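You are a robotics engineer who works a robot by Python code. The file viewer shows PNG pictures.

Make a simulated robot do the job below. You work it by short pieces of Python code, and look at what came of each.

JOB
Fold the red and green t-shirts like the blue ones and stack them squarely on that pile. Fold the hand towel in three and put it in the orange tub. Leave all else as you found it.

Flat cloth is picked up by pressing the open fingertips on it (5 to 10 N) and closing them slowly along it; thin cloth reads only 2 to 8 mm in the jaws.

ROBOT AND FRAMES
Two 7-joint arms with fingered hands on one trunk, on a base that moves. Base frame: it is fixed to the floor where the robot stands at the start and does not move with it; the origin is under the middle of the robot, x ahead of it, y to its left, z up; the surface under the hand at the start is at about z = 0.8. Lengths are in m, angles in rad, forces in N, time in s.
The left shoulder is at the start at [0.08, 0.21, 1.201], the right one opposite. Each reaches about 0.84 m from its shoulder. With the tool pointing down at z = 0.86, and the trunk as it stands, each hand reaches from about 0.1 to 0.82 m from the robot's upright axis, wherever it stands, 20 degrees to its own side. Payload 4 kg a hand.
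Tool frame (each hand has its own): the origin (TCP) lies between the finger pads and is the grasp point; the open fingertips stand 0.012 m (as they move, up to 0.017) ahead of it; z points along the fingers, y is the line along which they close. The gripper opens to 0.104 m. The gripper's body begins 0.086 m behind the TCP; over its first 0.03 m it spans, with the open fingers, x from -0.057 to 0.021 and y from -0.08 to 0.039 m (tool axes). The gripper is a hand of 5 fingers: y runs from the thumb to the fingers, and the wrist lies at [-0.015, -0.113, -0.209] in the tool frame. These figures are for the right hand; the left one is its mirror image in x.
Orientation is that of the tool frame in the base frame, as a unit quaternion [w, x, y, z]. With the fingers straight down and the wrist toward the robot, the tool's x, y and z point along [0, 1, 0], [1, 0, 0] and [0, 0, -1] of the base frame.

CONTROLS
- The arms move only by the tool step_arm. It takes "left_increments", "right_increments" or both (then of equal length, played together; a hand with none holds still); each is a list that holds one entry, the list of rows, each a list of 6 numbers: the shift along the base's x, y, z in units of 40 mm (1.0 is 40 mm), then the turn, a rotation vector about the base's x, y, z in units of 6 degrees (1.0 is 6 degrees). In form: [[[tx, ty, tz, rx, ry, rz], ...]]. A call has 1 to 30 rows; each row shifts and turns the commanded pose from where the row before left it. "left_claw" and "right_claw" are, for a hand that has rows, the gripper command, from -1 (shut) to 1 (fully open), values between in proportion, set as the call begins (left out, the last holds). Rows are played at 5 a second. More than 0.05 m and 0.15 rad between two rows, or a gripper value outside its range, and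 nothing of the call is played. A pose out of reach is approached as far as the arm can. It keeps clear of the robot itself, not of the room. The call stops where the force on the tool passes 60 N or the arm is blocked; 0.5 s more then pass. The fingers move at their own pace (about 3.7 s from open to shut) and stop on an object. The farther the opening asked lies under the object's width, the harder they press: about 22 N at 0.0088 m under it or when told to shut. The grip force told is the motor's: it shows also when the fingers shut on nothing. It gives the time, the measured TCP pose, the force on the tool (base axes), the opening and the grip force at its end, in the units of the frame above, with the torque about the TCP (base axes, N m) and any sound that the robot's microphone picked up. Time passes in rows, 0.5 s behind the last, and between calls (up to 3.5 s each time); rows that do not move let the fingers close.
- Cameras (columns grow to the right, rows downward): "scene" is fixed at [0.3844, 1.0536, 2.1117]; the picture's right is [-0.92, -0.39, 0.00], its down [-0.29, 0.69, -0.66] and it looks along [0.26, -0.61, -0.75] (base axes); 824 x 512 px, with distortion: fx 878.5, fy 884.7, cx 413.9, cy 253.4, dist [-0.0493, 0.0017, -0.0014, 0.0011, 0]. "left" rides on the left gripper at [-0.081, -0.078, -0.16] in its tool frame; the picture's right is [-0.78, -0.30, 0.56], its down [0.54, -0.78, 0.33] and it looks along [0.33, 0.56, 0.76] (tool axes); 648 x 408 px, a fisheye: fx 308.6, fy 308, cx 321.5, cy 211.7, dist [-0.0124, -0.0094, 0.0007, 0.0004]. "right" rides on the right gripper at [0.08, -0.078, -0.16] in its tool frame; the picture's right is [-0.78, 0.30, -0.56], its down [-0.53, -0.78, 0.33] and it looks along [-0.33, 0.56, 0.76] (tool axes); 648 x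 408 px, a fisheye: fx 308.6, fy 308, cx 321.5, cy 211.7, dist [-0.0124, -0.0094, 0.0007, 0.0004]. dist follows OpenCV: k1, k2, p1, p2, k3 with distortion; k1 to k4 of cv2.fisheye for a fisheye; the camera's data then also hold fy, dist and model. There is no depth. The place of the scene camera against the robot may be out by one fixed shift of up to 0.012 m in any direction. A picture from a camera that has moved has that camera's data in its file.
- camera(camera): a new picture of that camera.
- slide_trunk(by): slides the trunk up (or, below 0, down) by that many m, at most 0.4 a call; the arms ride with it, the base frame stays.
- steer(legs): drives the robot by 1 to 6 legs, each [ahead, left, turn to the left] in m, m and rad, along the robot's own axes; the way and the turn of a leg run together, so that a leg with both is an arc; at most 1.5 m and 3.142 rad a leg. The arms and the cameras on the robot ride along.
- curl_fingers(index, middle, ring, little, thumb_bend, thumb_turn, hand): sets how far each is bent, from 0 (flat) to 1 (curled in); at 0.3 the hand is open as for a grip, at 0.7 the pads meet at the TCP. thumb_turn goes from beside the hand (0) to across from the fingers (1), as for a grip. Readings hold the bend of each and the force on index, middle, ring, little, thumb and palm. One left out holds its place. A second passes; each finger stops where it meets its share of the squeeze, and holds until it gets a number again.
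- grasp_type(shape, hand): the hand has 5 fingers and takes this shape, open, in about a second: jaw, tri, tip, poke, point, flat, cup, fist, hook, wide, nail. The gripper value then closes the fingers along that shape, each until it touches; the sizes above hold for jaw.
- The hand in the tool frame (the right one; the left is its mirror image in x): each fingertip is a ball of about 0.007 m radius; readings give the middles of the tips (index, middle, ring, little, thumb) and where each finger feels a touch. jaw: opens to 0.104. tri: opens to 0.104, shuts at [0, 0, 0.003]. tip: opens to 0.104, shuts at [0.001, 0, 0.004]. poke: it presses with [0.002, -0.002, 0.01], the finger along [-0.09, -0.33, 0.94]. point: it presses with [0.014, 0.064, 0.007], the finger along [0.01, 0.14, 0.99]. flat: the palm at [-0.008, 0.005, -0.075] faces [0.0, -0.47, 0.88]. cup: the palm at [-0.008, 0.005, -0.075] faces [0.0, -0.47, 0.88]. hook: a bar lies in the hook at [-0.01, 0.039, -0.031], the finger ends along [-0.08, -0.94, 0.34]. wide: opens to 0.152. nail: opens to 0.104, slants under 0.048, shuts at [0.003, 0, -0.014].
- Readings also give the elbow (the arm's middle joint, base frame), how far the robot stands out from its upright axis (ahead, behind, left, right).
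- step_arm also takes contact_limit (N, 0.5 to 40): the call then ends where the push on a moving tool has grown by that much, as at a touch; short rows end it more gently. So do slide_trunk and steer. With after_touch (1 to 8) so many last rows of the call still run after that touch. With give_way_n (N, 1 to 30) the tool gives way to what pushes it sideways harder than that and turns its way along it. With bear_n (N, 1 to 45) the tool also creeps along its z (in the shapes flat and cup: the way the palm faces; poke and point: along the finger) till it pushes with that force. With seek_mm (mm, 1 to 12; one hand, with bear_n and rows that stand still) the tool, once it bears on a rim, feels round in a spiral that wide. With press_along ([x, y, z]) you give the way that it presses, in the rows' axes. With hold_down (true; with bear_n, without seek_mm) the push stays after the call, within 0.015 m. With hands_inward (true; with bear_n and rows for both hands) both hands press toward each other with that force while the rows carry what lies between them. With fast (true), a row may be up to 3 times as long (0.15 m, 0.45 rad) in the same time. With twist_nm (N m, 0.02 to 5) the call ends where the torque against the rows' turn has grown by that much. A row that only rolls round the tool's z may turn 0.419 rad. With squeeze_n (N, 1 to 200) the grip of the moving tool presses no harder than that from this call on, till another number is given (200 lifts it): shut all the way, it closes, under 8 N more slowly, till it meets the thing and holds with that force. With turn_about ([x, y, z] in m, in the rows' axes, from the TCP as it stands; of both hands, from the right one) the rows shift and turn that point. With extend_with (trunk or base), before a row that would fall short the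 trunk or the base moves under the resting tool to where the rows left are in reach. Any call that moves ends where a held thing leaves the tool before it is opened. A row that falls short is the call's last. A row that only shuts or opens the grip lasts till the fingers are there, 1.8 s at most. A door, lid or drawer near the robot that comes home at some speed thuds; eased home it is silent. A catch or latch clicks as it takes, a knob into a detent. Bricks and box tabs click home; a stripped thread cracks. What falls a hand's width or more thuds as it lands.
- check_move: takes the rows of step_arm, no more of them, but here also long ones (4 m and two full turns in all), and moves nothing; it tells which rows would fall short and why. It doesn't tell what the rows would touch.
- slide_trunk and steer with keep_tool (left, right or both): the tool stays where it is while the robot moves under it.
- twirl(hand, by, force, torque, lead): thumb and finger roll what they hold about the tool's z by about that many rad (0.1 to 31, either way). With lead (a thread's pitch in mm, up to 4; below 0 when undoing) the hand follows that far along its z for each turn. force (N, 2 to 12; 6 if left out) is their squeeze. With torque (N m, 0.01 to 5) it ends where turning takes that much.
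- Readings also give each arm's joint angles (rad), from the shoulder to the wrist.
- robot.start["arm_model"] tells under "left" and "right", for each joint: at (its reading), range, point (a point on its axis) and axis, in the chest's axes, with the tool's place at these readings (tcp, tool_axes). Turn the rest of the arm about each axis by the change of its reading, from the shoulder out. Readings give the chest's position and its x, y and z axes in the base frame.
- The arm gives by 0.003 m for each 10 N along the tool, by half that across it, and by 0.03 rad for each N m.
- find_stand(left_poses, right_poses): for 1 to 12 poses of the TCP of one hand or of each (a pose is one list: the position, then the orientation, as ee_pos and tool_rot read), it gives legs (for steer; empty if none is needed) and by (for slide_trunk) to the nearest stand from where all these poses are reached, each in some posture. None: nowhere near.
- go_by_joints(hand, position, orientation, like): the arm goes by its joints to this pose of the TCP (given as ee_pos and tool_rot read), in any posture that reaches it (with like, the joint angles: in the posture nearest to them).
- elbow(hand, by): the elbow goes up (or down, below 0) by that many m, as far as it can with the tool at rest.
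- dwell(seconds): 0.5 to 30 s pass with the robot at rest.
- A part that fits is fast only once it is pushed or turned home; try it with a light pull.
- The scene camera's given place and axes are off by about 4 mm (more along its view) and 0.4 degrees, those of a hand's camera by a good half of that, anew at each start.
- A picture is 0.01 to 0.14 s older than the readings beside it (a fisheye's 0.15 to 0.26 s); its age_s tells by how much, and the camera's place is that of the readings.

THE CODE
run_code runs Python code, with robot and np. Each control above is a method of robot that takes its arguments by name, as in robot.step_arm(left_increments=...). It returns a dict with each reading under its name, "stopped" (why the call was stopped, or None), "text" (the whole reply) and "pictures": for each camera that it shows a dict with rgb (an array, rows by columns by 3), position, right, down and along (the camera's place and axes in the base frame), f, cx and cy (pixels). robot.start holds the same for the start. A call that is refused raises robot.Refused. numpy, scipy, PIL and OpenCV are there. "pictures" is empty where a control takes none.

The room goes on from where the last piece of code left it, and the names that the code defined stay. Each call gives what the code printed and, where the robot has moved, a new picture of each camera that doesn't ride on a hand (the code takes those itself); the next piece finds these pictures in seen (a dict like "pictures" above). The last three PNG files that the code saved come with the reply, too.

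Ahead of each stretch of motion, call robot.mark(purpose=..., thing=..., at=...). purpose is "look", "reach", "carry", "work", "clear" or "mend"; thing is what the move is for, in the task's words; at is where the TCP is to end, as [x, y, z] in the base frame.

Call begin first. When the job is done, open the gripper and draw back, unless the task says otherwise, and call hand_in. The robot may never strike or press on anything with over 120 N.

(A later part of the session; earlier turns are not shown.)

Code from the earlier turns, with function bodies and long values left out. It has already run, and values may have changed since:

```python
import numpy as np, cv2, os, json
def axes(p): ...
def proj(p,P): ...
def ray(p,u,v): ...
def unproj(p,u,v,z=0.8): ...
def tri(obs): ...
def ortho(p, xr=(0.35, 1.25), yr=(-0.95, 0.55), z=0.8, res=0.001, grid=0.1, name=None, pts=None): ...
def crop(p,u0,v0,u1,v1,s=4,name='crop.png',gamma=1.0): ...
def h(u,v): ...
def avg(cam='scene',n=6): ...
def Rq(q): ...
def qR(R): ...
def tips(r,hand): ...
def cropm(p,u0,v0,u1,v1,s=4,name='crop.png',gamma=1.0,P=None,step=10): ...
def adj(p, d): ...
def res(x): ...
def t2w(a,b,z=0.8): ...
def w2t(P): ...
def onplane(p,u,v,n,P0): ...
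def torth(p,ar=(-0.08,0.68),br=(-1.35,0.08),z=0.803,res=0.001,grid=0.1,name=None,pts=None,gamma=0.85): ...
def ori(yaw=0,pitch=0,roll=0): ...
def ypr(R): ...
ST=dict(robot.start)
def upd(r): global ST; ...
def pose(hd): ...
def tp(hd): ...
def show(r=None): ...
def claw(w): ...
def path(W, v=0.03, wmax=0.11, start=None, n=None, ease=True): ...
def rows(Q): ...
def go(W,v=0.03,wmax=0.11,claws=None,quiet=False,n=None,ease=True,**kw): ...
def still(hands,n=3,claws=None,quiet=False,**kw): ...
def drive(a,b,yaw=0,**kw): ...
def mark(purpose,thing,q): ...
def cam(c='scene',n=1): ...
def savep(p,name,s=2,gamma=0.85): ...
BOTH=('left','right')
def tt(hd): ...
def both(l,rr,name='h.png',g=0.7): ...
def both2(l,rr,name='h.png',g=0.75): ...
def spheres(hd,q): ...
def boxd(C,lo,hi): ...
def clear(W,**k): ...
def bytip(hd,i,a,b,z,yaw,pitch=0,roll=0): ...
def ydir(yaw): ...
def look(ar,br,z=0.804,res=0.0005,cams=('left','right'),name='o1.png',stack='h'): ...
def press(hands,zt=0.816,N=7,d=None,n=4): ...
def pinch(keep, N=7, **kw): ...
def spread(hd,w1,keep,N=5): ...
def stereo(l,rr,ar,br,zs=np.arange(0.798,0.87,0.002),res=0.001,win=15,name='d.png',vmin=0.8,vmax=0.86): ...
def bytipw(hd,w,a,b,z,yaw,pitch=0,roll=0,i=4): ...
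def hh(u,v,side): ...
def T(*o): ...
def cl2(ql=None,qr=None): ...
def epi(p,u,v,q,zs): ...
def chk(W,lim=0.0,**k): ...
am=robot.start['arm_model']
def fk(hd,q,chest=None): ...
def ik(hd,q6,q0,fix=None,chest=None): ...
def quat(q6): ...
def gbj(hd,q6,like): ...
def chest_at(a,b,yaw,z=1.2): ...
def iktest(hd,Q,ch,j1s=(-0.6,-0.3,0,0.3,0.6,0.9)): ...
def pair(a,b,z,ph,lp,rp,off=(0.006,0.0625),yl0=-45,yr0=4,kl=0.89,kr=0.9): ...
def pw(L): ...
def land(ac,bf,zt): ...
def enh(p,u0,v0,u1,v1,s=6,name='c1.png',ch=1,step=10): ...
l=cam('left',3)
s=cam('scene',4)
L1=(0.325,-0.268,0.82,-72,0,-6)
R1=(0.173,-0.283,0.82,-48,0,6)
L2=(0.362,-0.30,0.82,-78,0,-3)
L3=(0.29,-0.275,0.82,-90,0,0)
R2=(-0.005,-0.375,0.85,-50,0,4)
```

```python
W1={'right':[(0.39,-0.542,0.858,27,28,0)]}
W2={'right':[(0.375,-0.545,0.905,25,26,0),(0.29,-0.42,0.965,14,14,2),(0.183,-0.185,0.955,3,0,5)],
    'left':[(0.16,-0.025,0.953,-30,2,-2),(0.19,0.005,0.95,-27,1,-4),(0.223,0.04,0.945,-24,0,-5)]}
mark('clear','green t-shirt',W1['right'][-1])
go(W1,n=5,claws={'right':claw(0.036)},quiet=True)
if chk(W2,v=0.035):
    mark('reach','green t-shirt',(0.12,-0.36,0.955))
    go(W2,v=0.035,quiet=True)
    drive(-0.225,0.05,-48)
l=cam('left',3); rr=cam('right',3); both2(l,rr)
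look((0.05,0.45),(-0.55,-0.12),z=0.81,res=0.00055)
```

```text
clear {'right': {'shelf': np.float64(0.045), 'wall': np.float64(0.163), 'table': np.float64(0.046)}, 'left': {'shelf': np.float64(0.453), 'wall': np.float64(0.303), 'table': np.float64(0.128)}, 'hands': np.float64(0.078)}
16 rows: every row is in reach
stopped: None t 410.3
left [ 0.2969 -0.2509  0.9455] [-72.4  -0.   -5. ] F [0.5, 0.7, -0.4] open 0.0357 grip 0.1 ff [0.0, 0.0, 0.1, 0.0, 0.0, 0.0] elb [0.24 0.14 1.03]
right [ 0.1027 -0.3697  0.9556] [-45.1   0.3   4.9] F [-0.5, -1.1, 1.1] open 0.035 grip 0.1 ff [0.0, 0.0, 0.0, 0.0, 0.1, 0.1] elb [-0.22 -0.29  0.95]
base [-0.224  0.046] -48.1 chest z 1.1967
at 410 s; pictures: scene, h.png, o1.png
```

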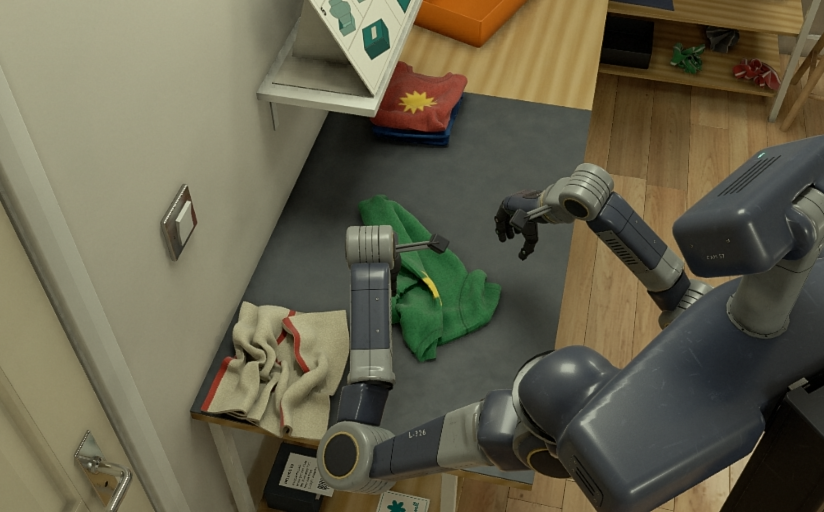

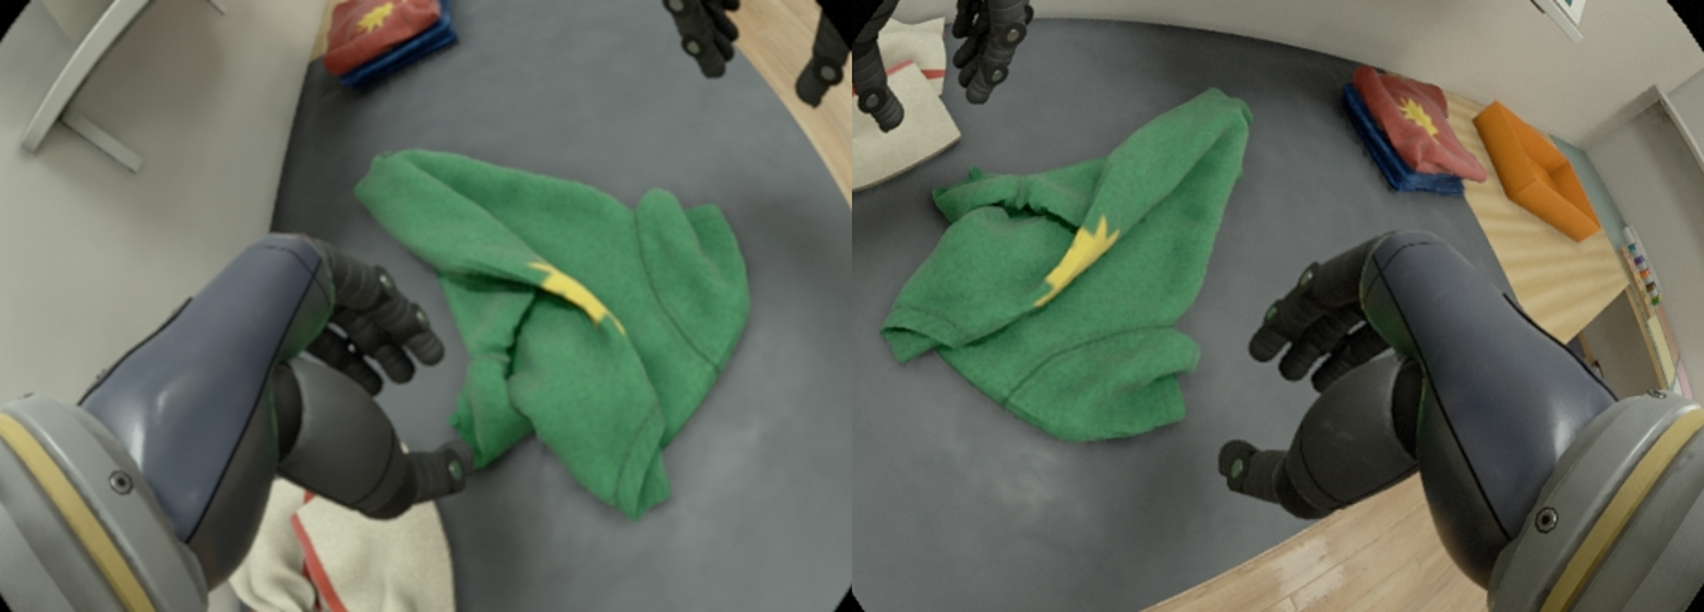

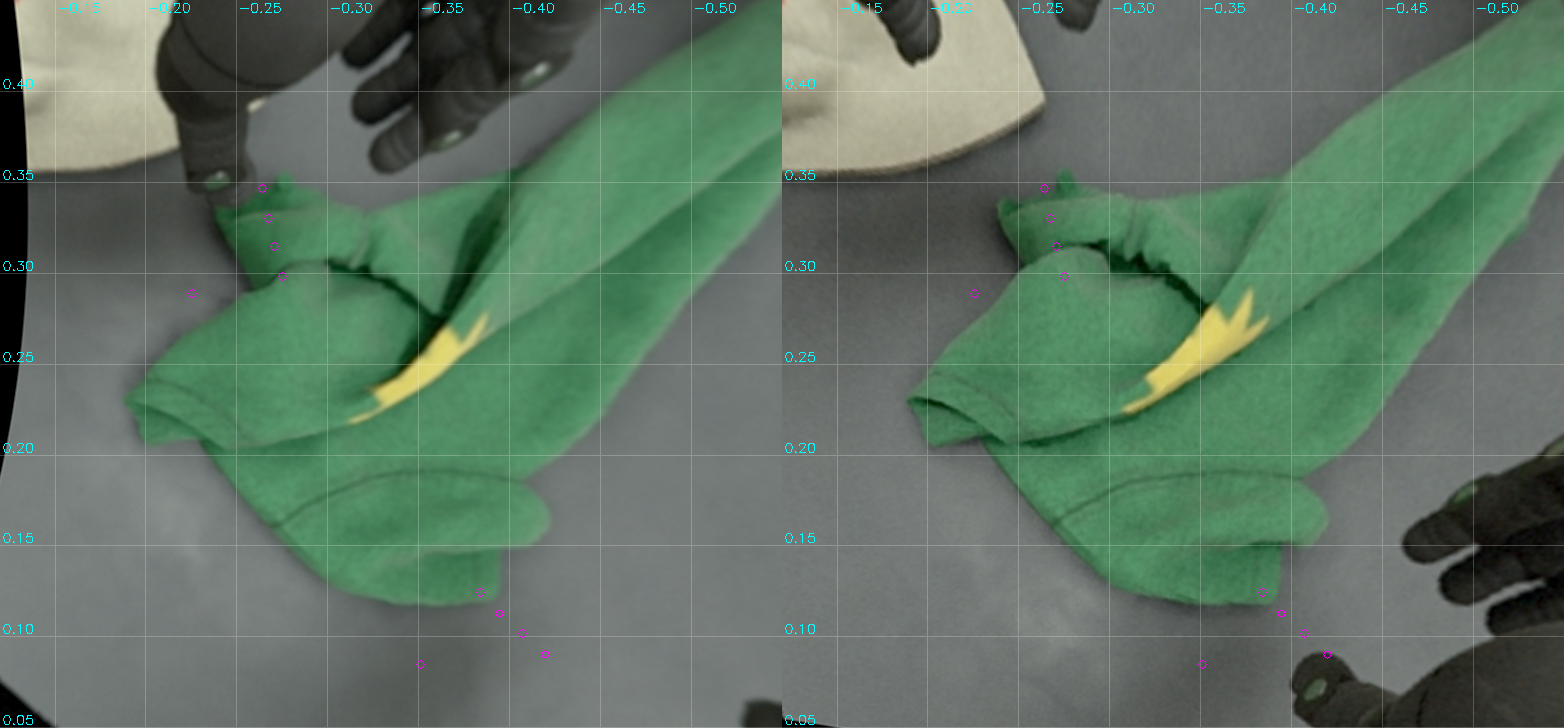

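```python
L1=(0.326,-0.274,0.842,-79,0,-5); R1=(0.175,-0.284,0.836,-48,0,5)
print(cl2(L1,R1))
W={'left':[(0.32,-0.268,0.895,-77,0,-5),L1],'right':[(0.155,-0.305,0.895,-47,0,5),R1]}
if chk(W,v=0.025):
    mark('reach','green t-shirt',R1)
    go(W,v=0.025,quiet=True)
    r=press(BOTH,{'left':0.818,'right':0.814},N=6); show(r)
    l=cam('left',2); rr=cam('right',2); both2(l,rr)
    print(tt('left').round(3),tt('right').round(3))
```

```text
[0.22  0.198 0.284 0.383 0.021 4.    4.   ]
clear {'left': {'shelf': np.float64(0.193), 'wall': np.float64(0.198), 'table': np.float64(0.025)}, 'right': {'shelf': np.float64(0.251), 'wall': np.float64(0.383), 'table': np.float64(0.019)}, 'hands': np.float64(0.021)}
8 rows: every row is in reach
stopped: None t 414.7
left [ 0.3259 -0.2752  0.8131] [-78.6   0.4  -5.1] F [-1.1, -1.0, 7.1] open 0.0357 grip 0.0 ff [0.0, 0.0, 0.0, 0.1, 0.0, 0.0] elb [0.21 0.12 1.  ]
right [ 0.1764 -0.2836  0.8132] [-48.2   0.5   5.1] F [0.5, 1.2, 7.2] open 0.0375 grip 0.0 ff [0.1, 0.0, 0.0, 0.0, 0.0, 0.0] elb [-0.21 -0.24  0.93]
base [-0.224  0.047] -48.1 chest z 1.1966
[[ 0.325 -0.3    0.81 ]
 [ 0.341 -0.297  0.809]
 [ 0.357 -0.295  0.811]
 [ 0.374 -0.293  0.821]
 [ 0.321 -0.249  0.81 ]] [[ 0.199 -0.298  0.811]
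 [ 0.184 -0.309  0.809]
 [ 0.173 -0.321  0.811]
 [ 0.161 -0.333  0.821]
 [ 0.16  -0.264  0.81 ]]
at 415 s; pictures: scene, h.png
```

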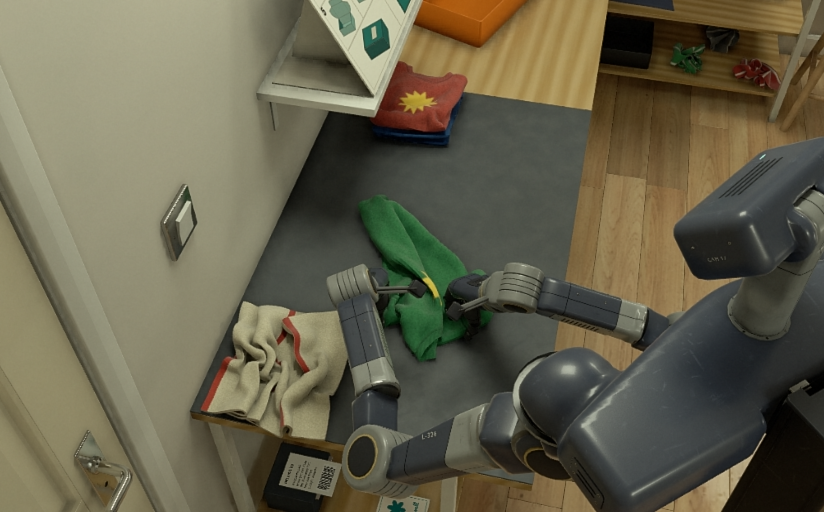

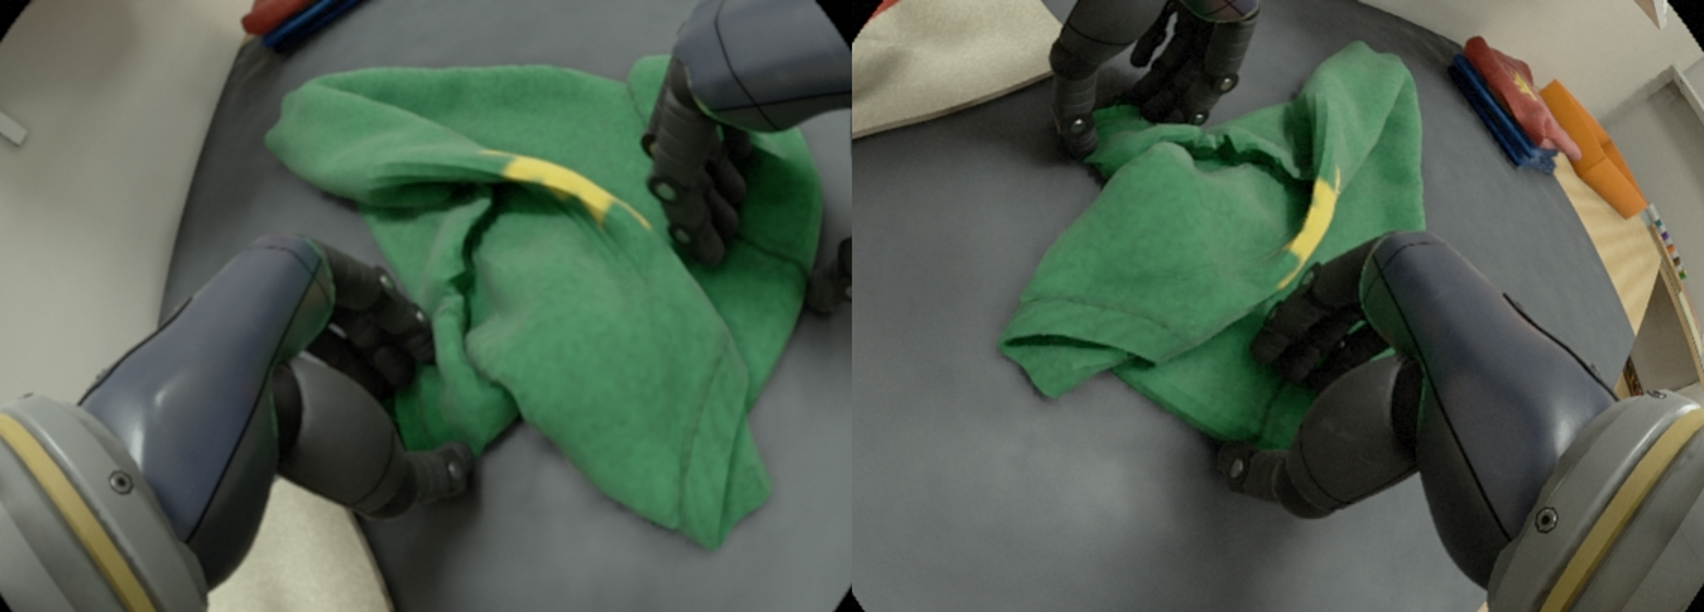

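```python
mark('work','green t-shirt',(0.03,-0.39,0.85))
pinch({'right':-1},N=7)
W={'right':[(0.15,-0.28,0.84,-48,0,5),(0.09,-0.335,0.852,-45,-2,5),(0.025,-0.385,0.85,-43,-5,5)]}
if chk(W,v=0.02):
    go(W,v=0.02)
l=cam('left',2); rr=cam('right',2); both2(l,rr)
look((-0.05,0.45),(-0.55,-0.12),z=0.81,res=0.00055)
```

```text
stopped: None t 417.6
left [ 0.326  -0.2751  0.8136] [-78.6   0.4  -5.1] F [-1.6, -0.5, 7.5] open 0.035 grip 0.0 ff [0.0, 0.0, 0.0, 0.2, 0.0, 0.0] elb [0.21 0.12 1.  ]
right [ 0.1647 -0.2688  0.8132] [-48.1   0.3   5.2] F [0.9, 0.5, 6.2] open 0.0 grip 22.1 ff [0.0, 0.1, 0.1, 0.0, 0.0, 0.1] elb [-0.22 -0.23  0.93]
base [-0.224  0.047] -48.1 chest z 1.1966
clear {'right': {'shelf': np.float64(0.302), 'wall': np.float64(0.393), 'table': np.float64(-0.003)}}
12 rows: every row is in reach
stopped: None t 421.6
left [ 0.3264 -0.2757  0.8137] [-79.    0.5  -4.9] F [-1.4, -0.2, 6.8] open 0.0347 grip 0.1 ff [0.1, 0.0, 0.1, 0.0, 0.1, 0.0] elb [0.21 0.12 1.  ]
right [ 0.0238 -0.3856  0.8463] [-42.9  -5.5   4.7] F [-0.4, 2.0, -0.3] open 0.0 grip 21.8 ff [0.0, 0.0, 0.0, 0.0, 0.0, 0.1] elb [-0.29 -0.22  0.91]
base [-0.224  0.047] -48.1 chest z 1.1966
at 422 s; pictures: scene, h.png, o1.png
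```

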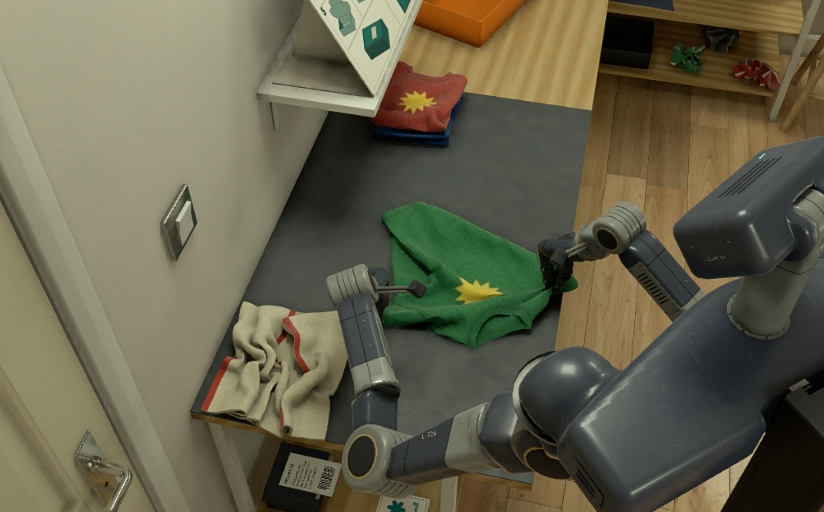

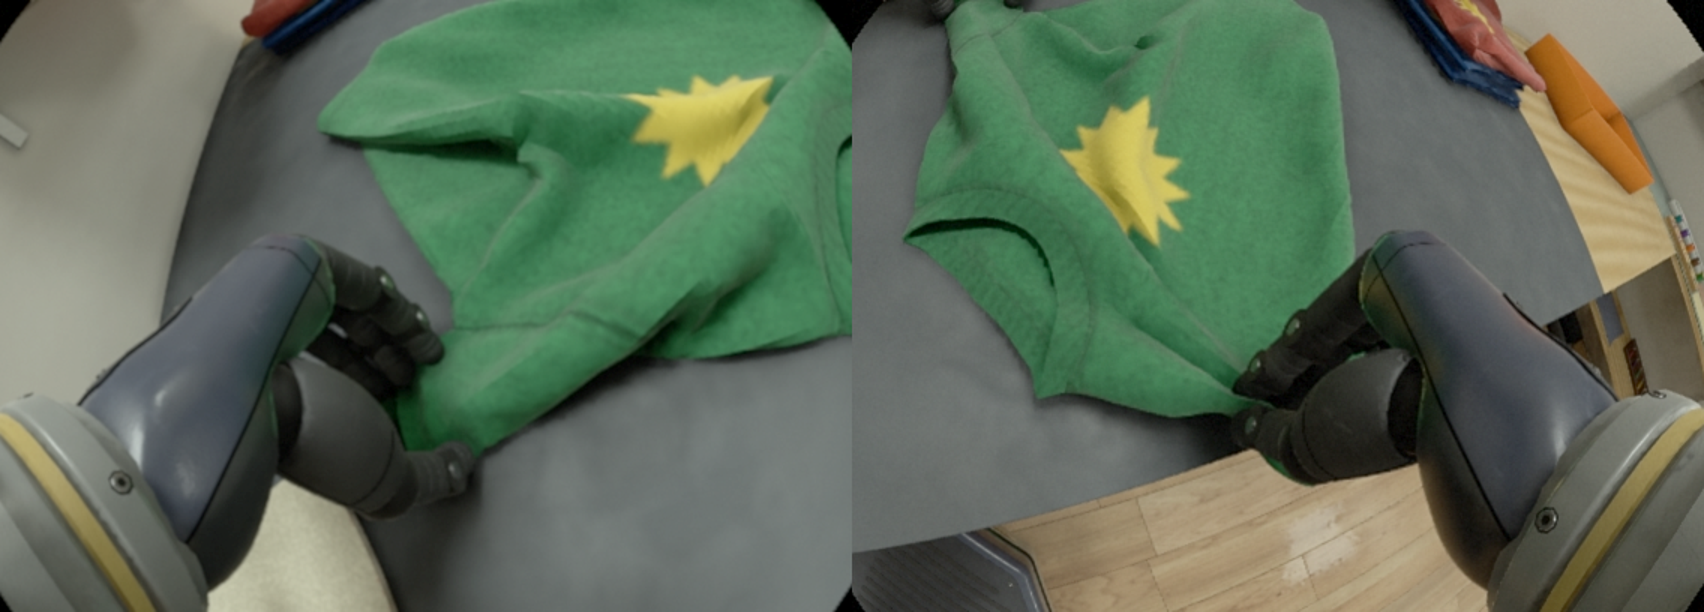

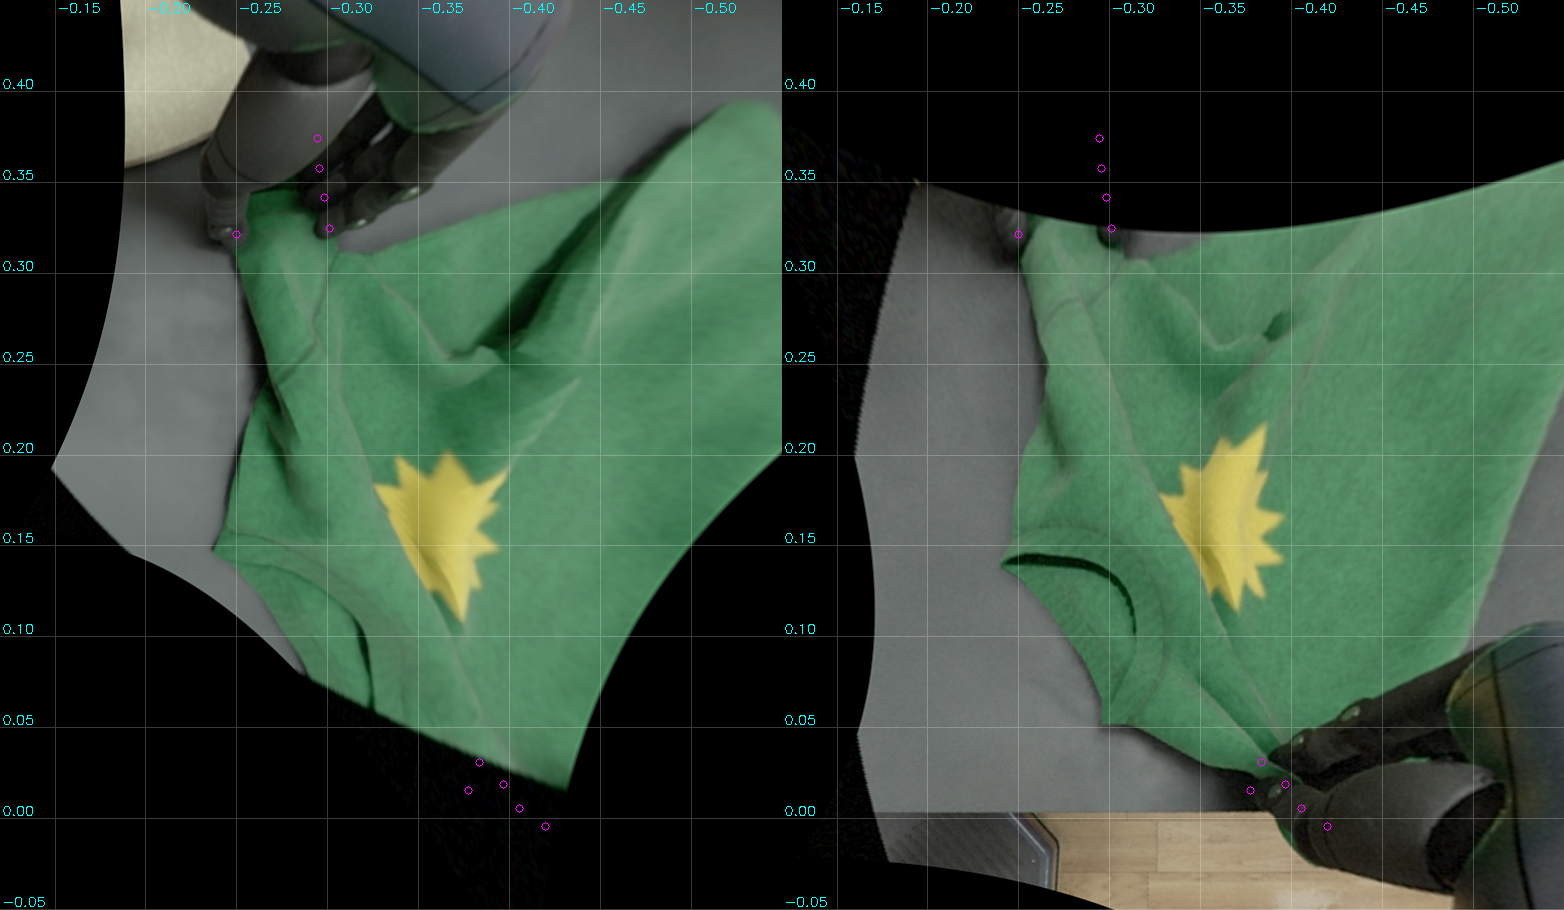

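```python
W={'left':[(0.322,-0.276,0.848,-81,0,-4),(0.285,-0.279,0.872,-86,0,-2),(0.238,-0.282,0.858,-92,0,0)]}
if chk(W,v=0.022):
    mark('reach','green t-shirt',(0.238,-0.282,0.814))
    go(W,v=0.022)
l=cam('left',2); rr=cam('right',2); both2(l,rr)
look((0.0,0.4),(-0.5,-0.15),z=0.81,res=0.0005)
```

```text
clear {'left': {'shelf': np.float64(0.203), 'wall': np.float64(0.198), 'table': np.float64(-0.003)}}
7 rows: every row is in reach
stopped: None t 424.2
left [ 0.2379 -0.2806  0.8531] [-91.7  -0.4  -0.2] F [0.1, 0.6, -1.0] open 0.0347 grip 0.0 ff [0.1, 0.0, 0.0, 0.1, 0.0, 0.0] elb [0.21 0.12 1.  ]
right [ 0.0241 -0.3858  0.8462] [-42.9  -5.5   4.7] F [-0.1, 1.3, 0.4] open 0.0 grip 22.0 ff [0.0, 0.1, 0.1, 0.0, 0.0, 0.0] elb [-0.29 -0.22  0.91]
base [-0.224  0.047] -48.1 chest z 1.1963
at 424 s; pictures: scene, h.png, o1.png
```

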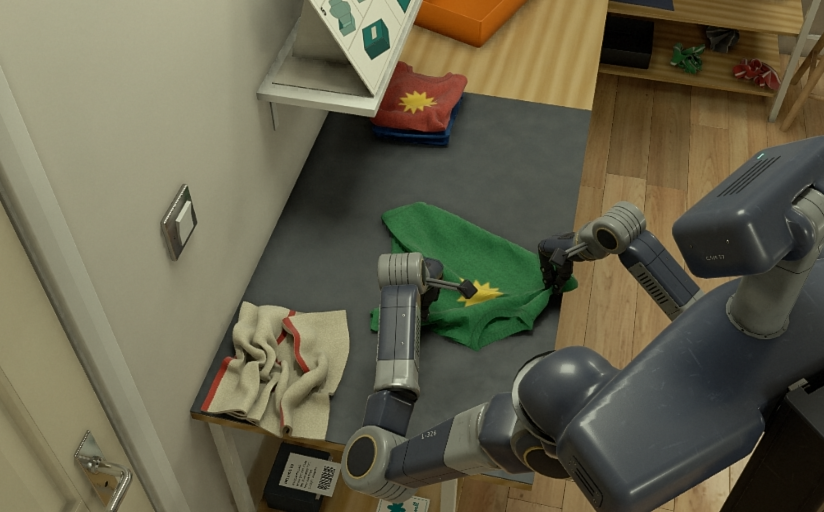

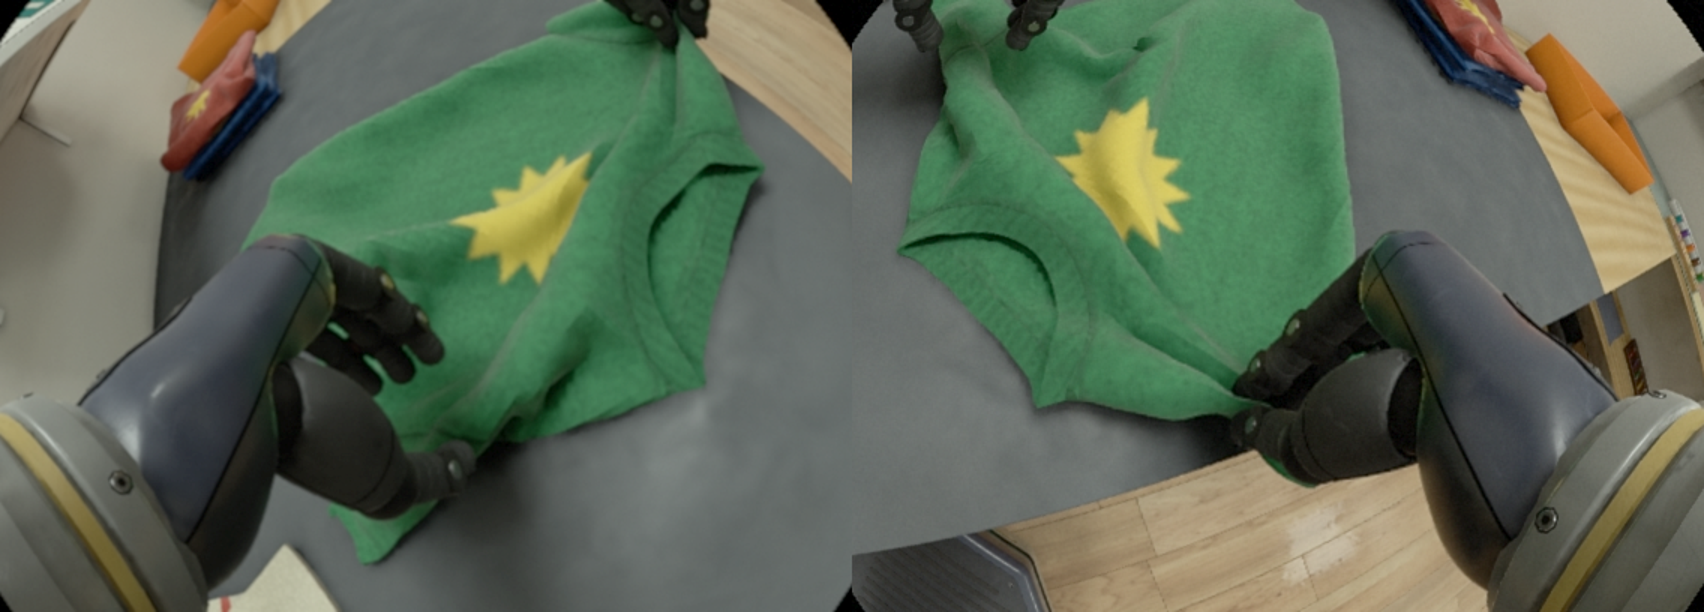

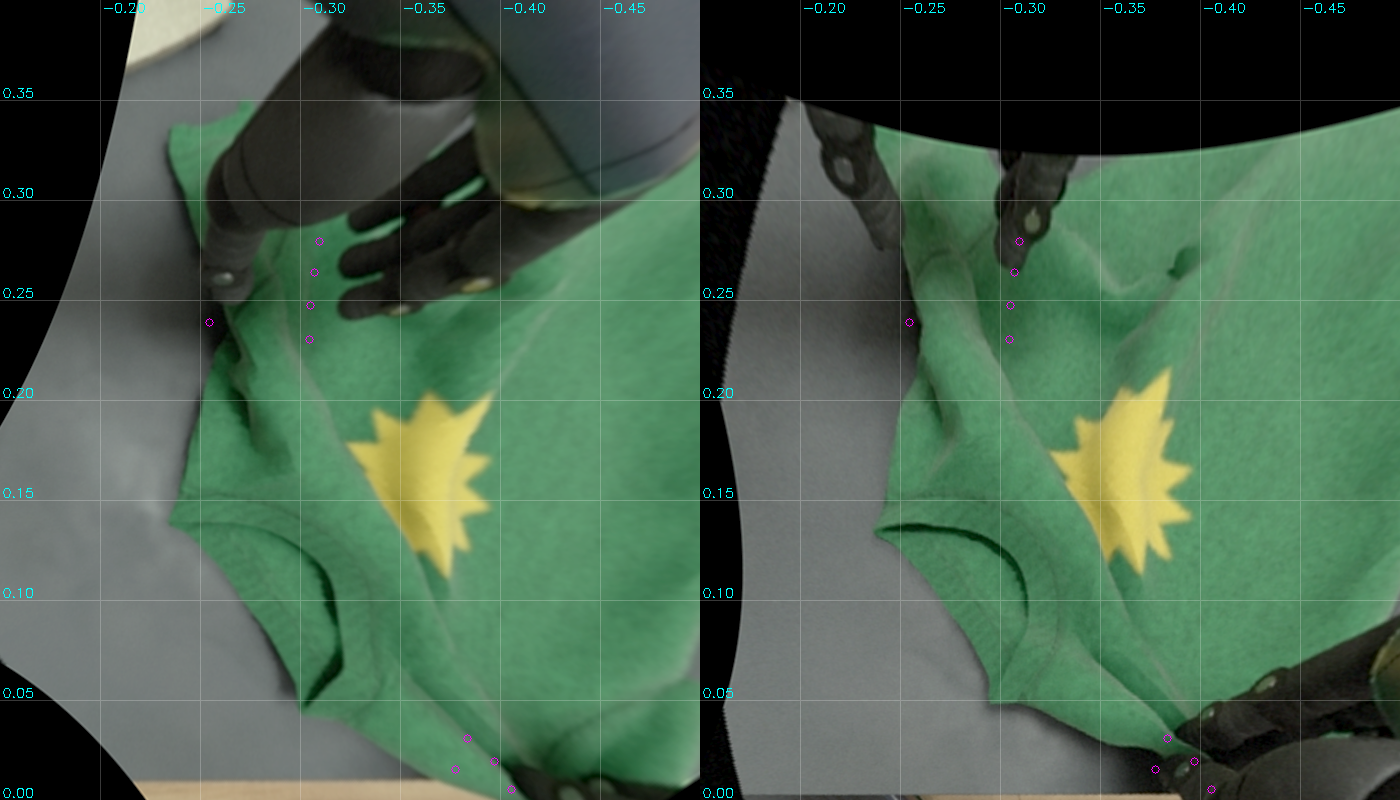

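```python
r=press(['left'],0.815,N=6,d={'left':(-0.003,0.002)}); show(r)
mark('work','green t-shirt',(0.235,-0.262,0.814))
pinch({'left':-1},N=7)
l=cam('left',2); rr=cam('right',2); both2(l,rr)
```

```text
stopped: None t 425.9
left [ 0.2348 -0.2789  0.8132] [-91.7   0.1  -0.1] F [-1.8, 1.1, 7.4] open 0.0357 grip 0.0 ff [0.0, 0.1, 0.1, 0.0, 0.0, 0.0] elb [0.19 0.13 0.98]
right [ 0.0238 -0.3857  0.8463] [-42.9  -5.5   4.7] F [-0.8, 0.3, -0.3] open 0.0 grip 21.5 ff [0.0, 0.0, 0.0, 0.0, 0.0, 0.0] elb [-0.29 -0.22  0.91]
base [-0.224  0.047] -48.1 chest z 1.1964
stopped: None t 428.2
left [ 0.2354 -0.2617  0.8139] [-91.7  -0.    0. ] F [-0.3, -1.7, 7.2] open 0.0 grip 21.6 ff [0.1, 0.1, 0.1, 0.0, 0.0, 0.0] elb [0.19 0.14 0.97]
right [ 0.0238 -0.3857  0.8463] [-42.8  -5.5   4.7] F [-0.6, 1.2, -0.2] open 0.0 grip 21.8 ff [0.1, 0.1, 0.0, 0.0, 0.1, 0.0] elb [-0.29 -0.22  0.91]
base [-0.224  0.047] -48.1 chest z 1.1964
at 428 s; pictures: scene, h.png
```

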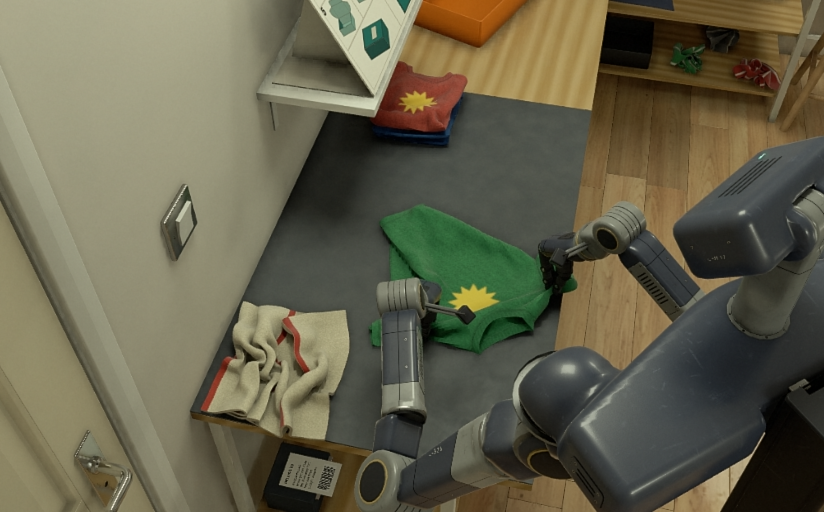

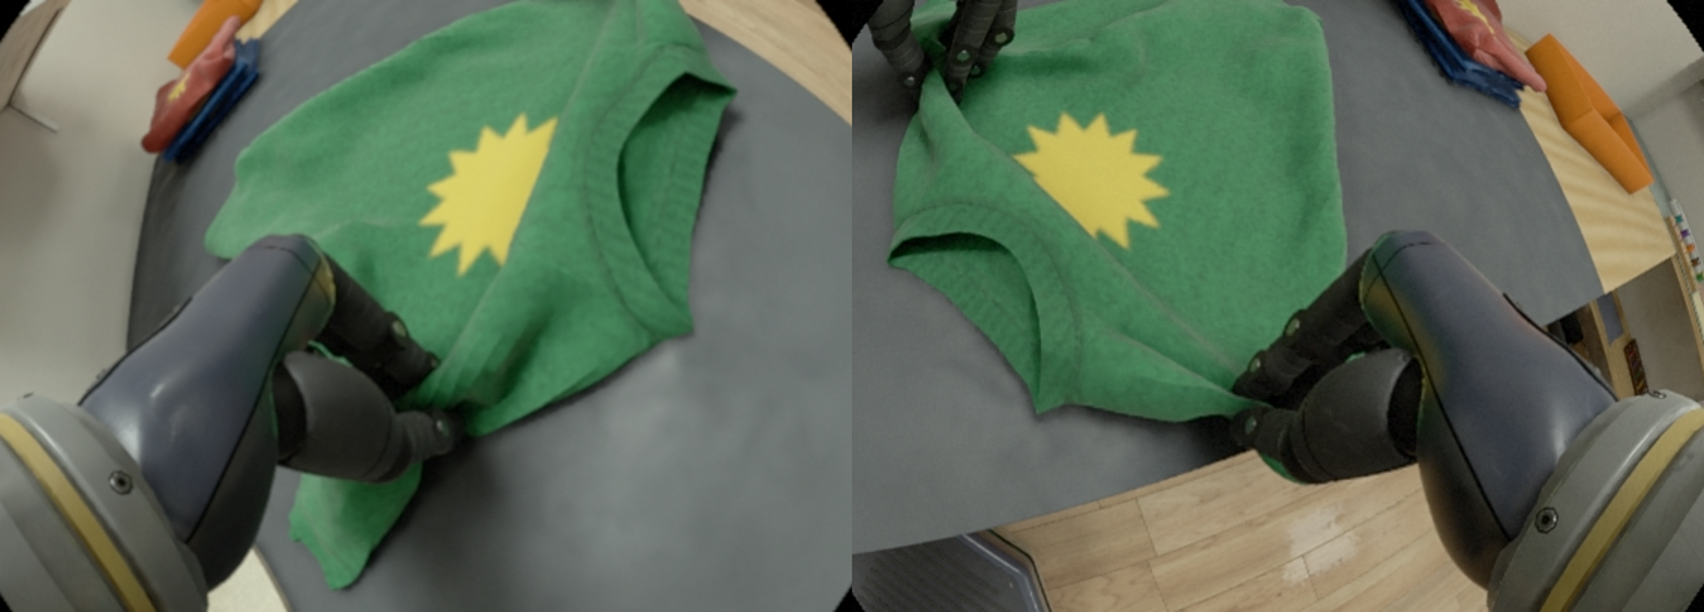

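```python
def pr2(a,b,z,ph,sep,ly,ry,pitch=0,roll=0):
    d=np.array([-np.sin(np.radians(ph)),np.cos(np.radians(ph))])*sep/2
    return (a+d[0],b+d[1],z,ph+ly,pitch,-roll),(a-d[0],b-d[1],z,ph+ry,pitch,roll)
L=[pr2(0.135,-0.33,0.90,-58,0.245,-29,16,0,1),pr2(0.125,-0.325,1.06,-53,0.245,-23,15,8,2),pr2(0.078,-0.288,1.25,-48,0.245,-17,15,14,2)]
W=pw(L)
if chk(W,v=0.03):
    mark('work','green t-shirt',L[-1][1])
    go(W,v=0.03)
l=cam('left',2); rr=cam('right',2); both2(l,rr)
```

```text
clear {'left': {'shelf': np.float64(0.2), 'wall': np.float64(0.281), 'table': np.float64(-0.001)}, 'right': {'shelf': np.float64(0.309), 'wall': np.float64(0.52), 'table': np.float64(0.029)}, 'hands': np.float64(0.103)}
18 rows: every row is in reach
stopped: None t 433.2
left [ 0.1683 -0.2047  1.2463] [-65.4  13.4  -2.2] F [-0.6, -0.2, -0.5] open 0.0 grip 21.8 ff [0.0, 0.0, 0.1, 0.0, 0.0, 0.0] elb [0.28 0.12 1.24]
right [-0.0136 -0.3697  1.2505] [-33.1  13.8   2.4] F [-0.1, -1.2, 0.6] open 0.0 grip 22.4 ff [0.1, 0.0, 0.0, 0.0, 0.0, 0.0] elb [-0.27 -0.45  1.19]
base [-0.224  0.047] -48.1 chest z 1.1971
at 435 s; pictures: scene, h.png
```

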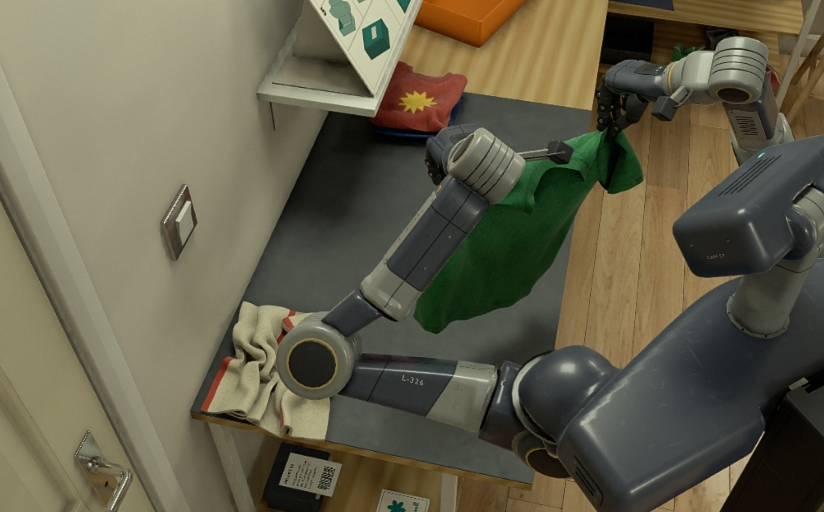

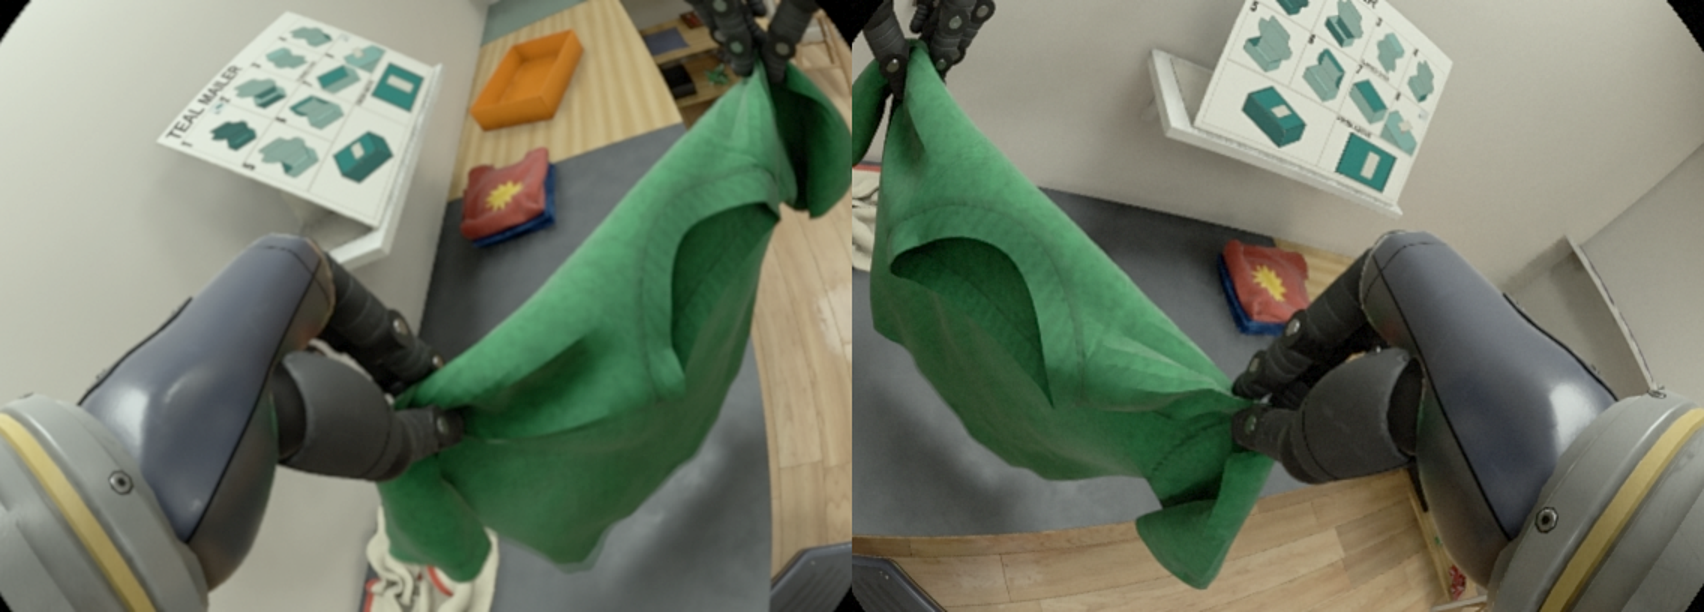

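```python
mark('work','green t-shirt',(-0.02,-0.60,1.25))
drive(-0.478,-0.478,0)
l=cam('left',2); rr=cam('right',2); both2(l,rr)
```

```text
stopped: None t 439.5
left [-0.0328 -0.3585  1.2462] [-18.4  13.4  -2.2] F [-0.9, -0.4, -1.8] open 0.0 grip 22.5 ff [0.0, 0.0, 0.0, 0.0, 0.0, 0.1] elb [-0.17 -0.07  1.22]
right [-0.0367 -0.6036  1.2504] [13.8 14.2  2. ] F [-1.6, -0.5, -1.0] open 0.0 grip 21.7 ff [0.0, 0.0, 0.0, 0.0, 0.0, 0.1] elb [-0.15 -0.84  1.19]
base [-0.484 -0.476] -1.0 chest z 1.1952
at 441 s; pictures: scene, h.png
```

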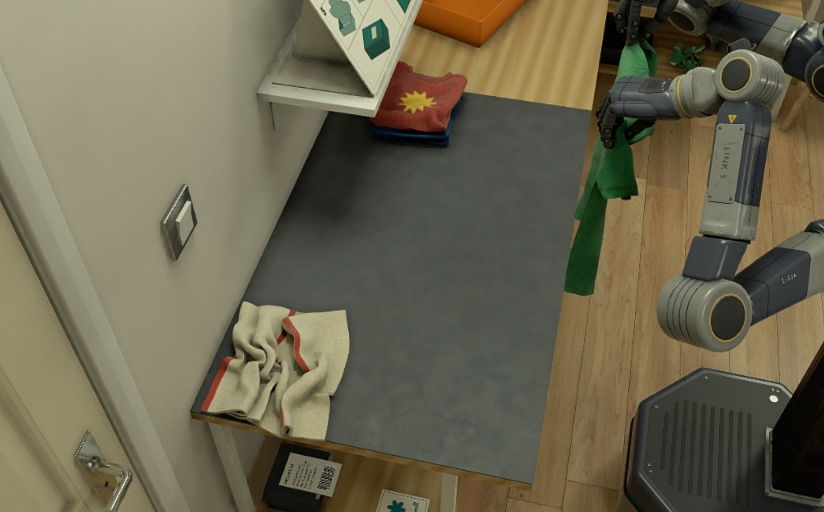

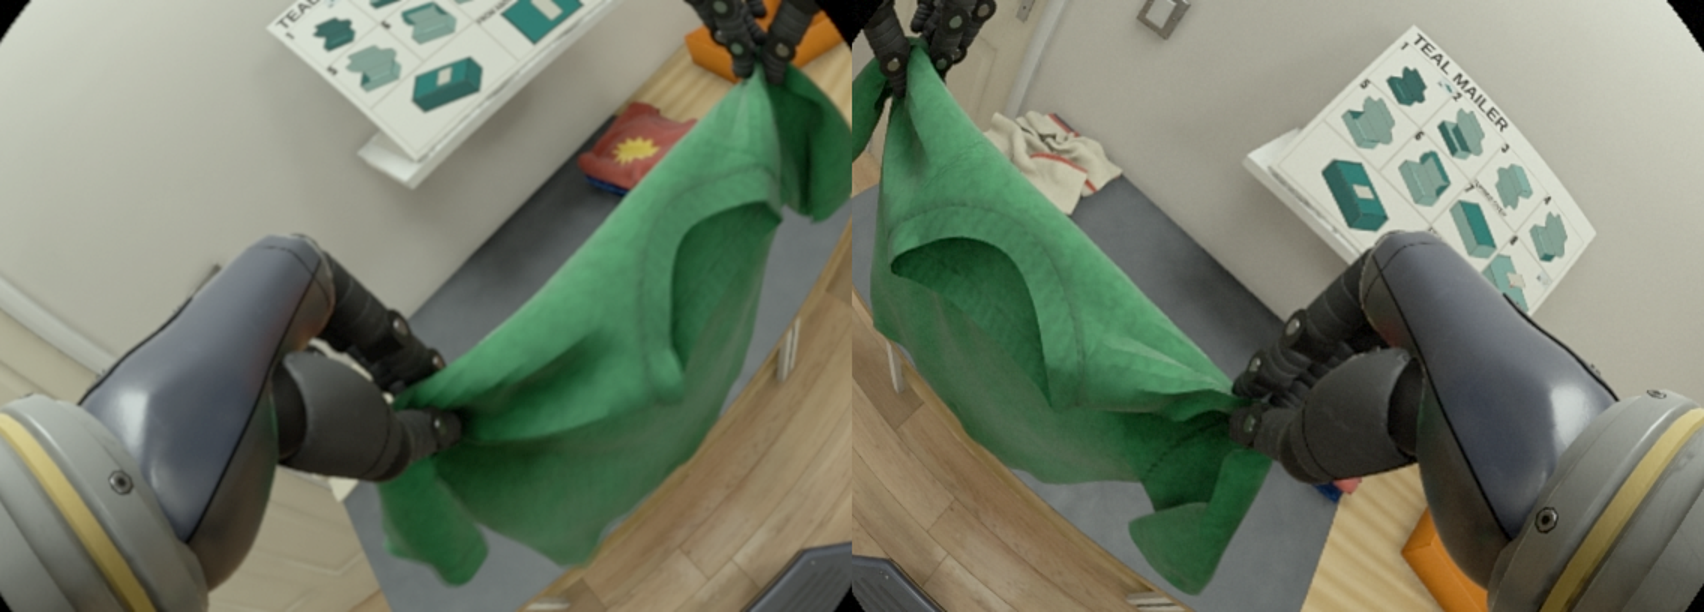

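```python
L=[pr2(-0.036,-0.48,1.12,0,0.245,-17,15,14,2),pr2(-0.025,-0.48,1.0,0,0.245,-17,15,14,2)]
W=pw(L)
if chk(W,v=0.035):
    mark('work','green t-shirt',(0.41,-0.60,0.83))
    go(W,v=0.035,quiet=True)
    drive(-0.255,-0.478,0)
    L=[pr2(0.30,-0.48,0.925,0,0.245,-16,15,26,2),pr2(0.37,-0.48,0.865,0,0.245,-15,14,33,2),pr2(0.408,-0.48,0.832,0,0.245,-14,13,35,2)]
    W=pw(L)
    if chk(W,v=0.022):
        go(W,v=0.022)
l=cam('left',2); rr=cam('right',2); both2(l,rr)
s=cam('scene',2); torth(s,ar=(-0.05,0.6),br=(-0.85,-0.1),z=0.804,res=0.0007,grid=0.05,name='o.png',gamma=0.7)
```

```text
clear {'left': {'shelf': np.float64(0.368), 'wall': np.float64(0.564), 'table': np.float64(0.187)}, 'right': {'shelf': np.float64(0.347), 'wall': np.float64(0.565), 'table': np.float64(0.187)}, 'hands': np.float64(0.106)}
9 rows: every row is in reach
stopped: None t 447.2
left [ 0.2069 -0.3538  1.0002] [-16.2  13.6  -1.9] F [0.2, 0.0, 0.0] open 0.0 grip 22.1 ff [0.0, 0.1, 0.0, 0.1, 0.1, 0.0] elb [-0.05 -0.04  1.04]
right [ 0.2106 -0.5996  0.9993] [15.8 13.9  2. ] F [-0.3, 1.0, -0.5] open 0.0 grip 21.5 ff [0.1, 0.1, 0.0, 0.0, 0.1, 0.0] elb [-0.05 -0.9   1.02]
base [-0.254 -0.477] -0.4 chest z 1.1954
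clear {'left': {'shelf': np.float64(0.149), 'wall': np.float64(0.154), 'table': np.float64(0.02)}, 'right': {'shelf': np.float64(0.091), 'wall': np.float64(0.154), 'table': np.float64(0.02)}, 'hands': np.float64(0.106)}
14 rows: every row is in reach
stopped: None t 451.1
left [ 0.4068 -0.3582  0.8319] [-14.4  34.8  -1.8] F [-0.3, -0.3, -0.4] open 0.0 grip 21.3 ff [0.0, 0.1, 0.0, 0.0, 0.0, 0.0] elb [-0.06 -0.14  0.95]
right [ 0.4072 -0.6021  0.8313] [13.2 35.   1.8] F [-1.1, 2.2, -0.9] open 0.0 grip 22.2 ff [0.1, 0.1, 0.0, 0.0, 0.0, 0.1] elb [-0.07 -0.81  0.94]
base [-0.254 -0.477] -0.4 chest z 1.1957
at 454 s; pictures: scene, h.png, o.png
```

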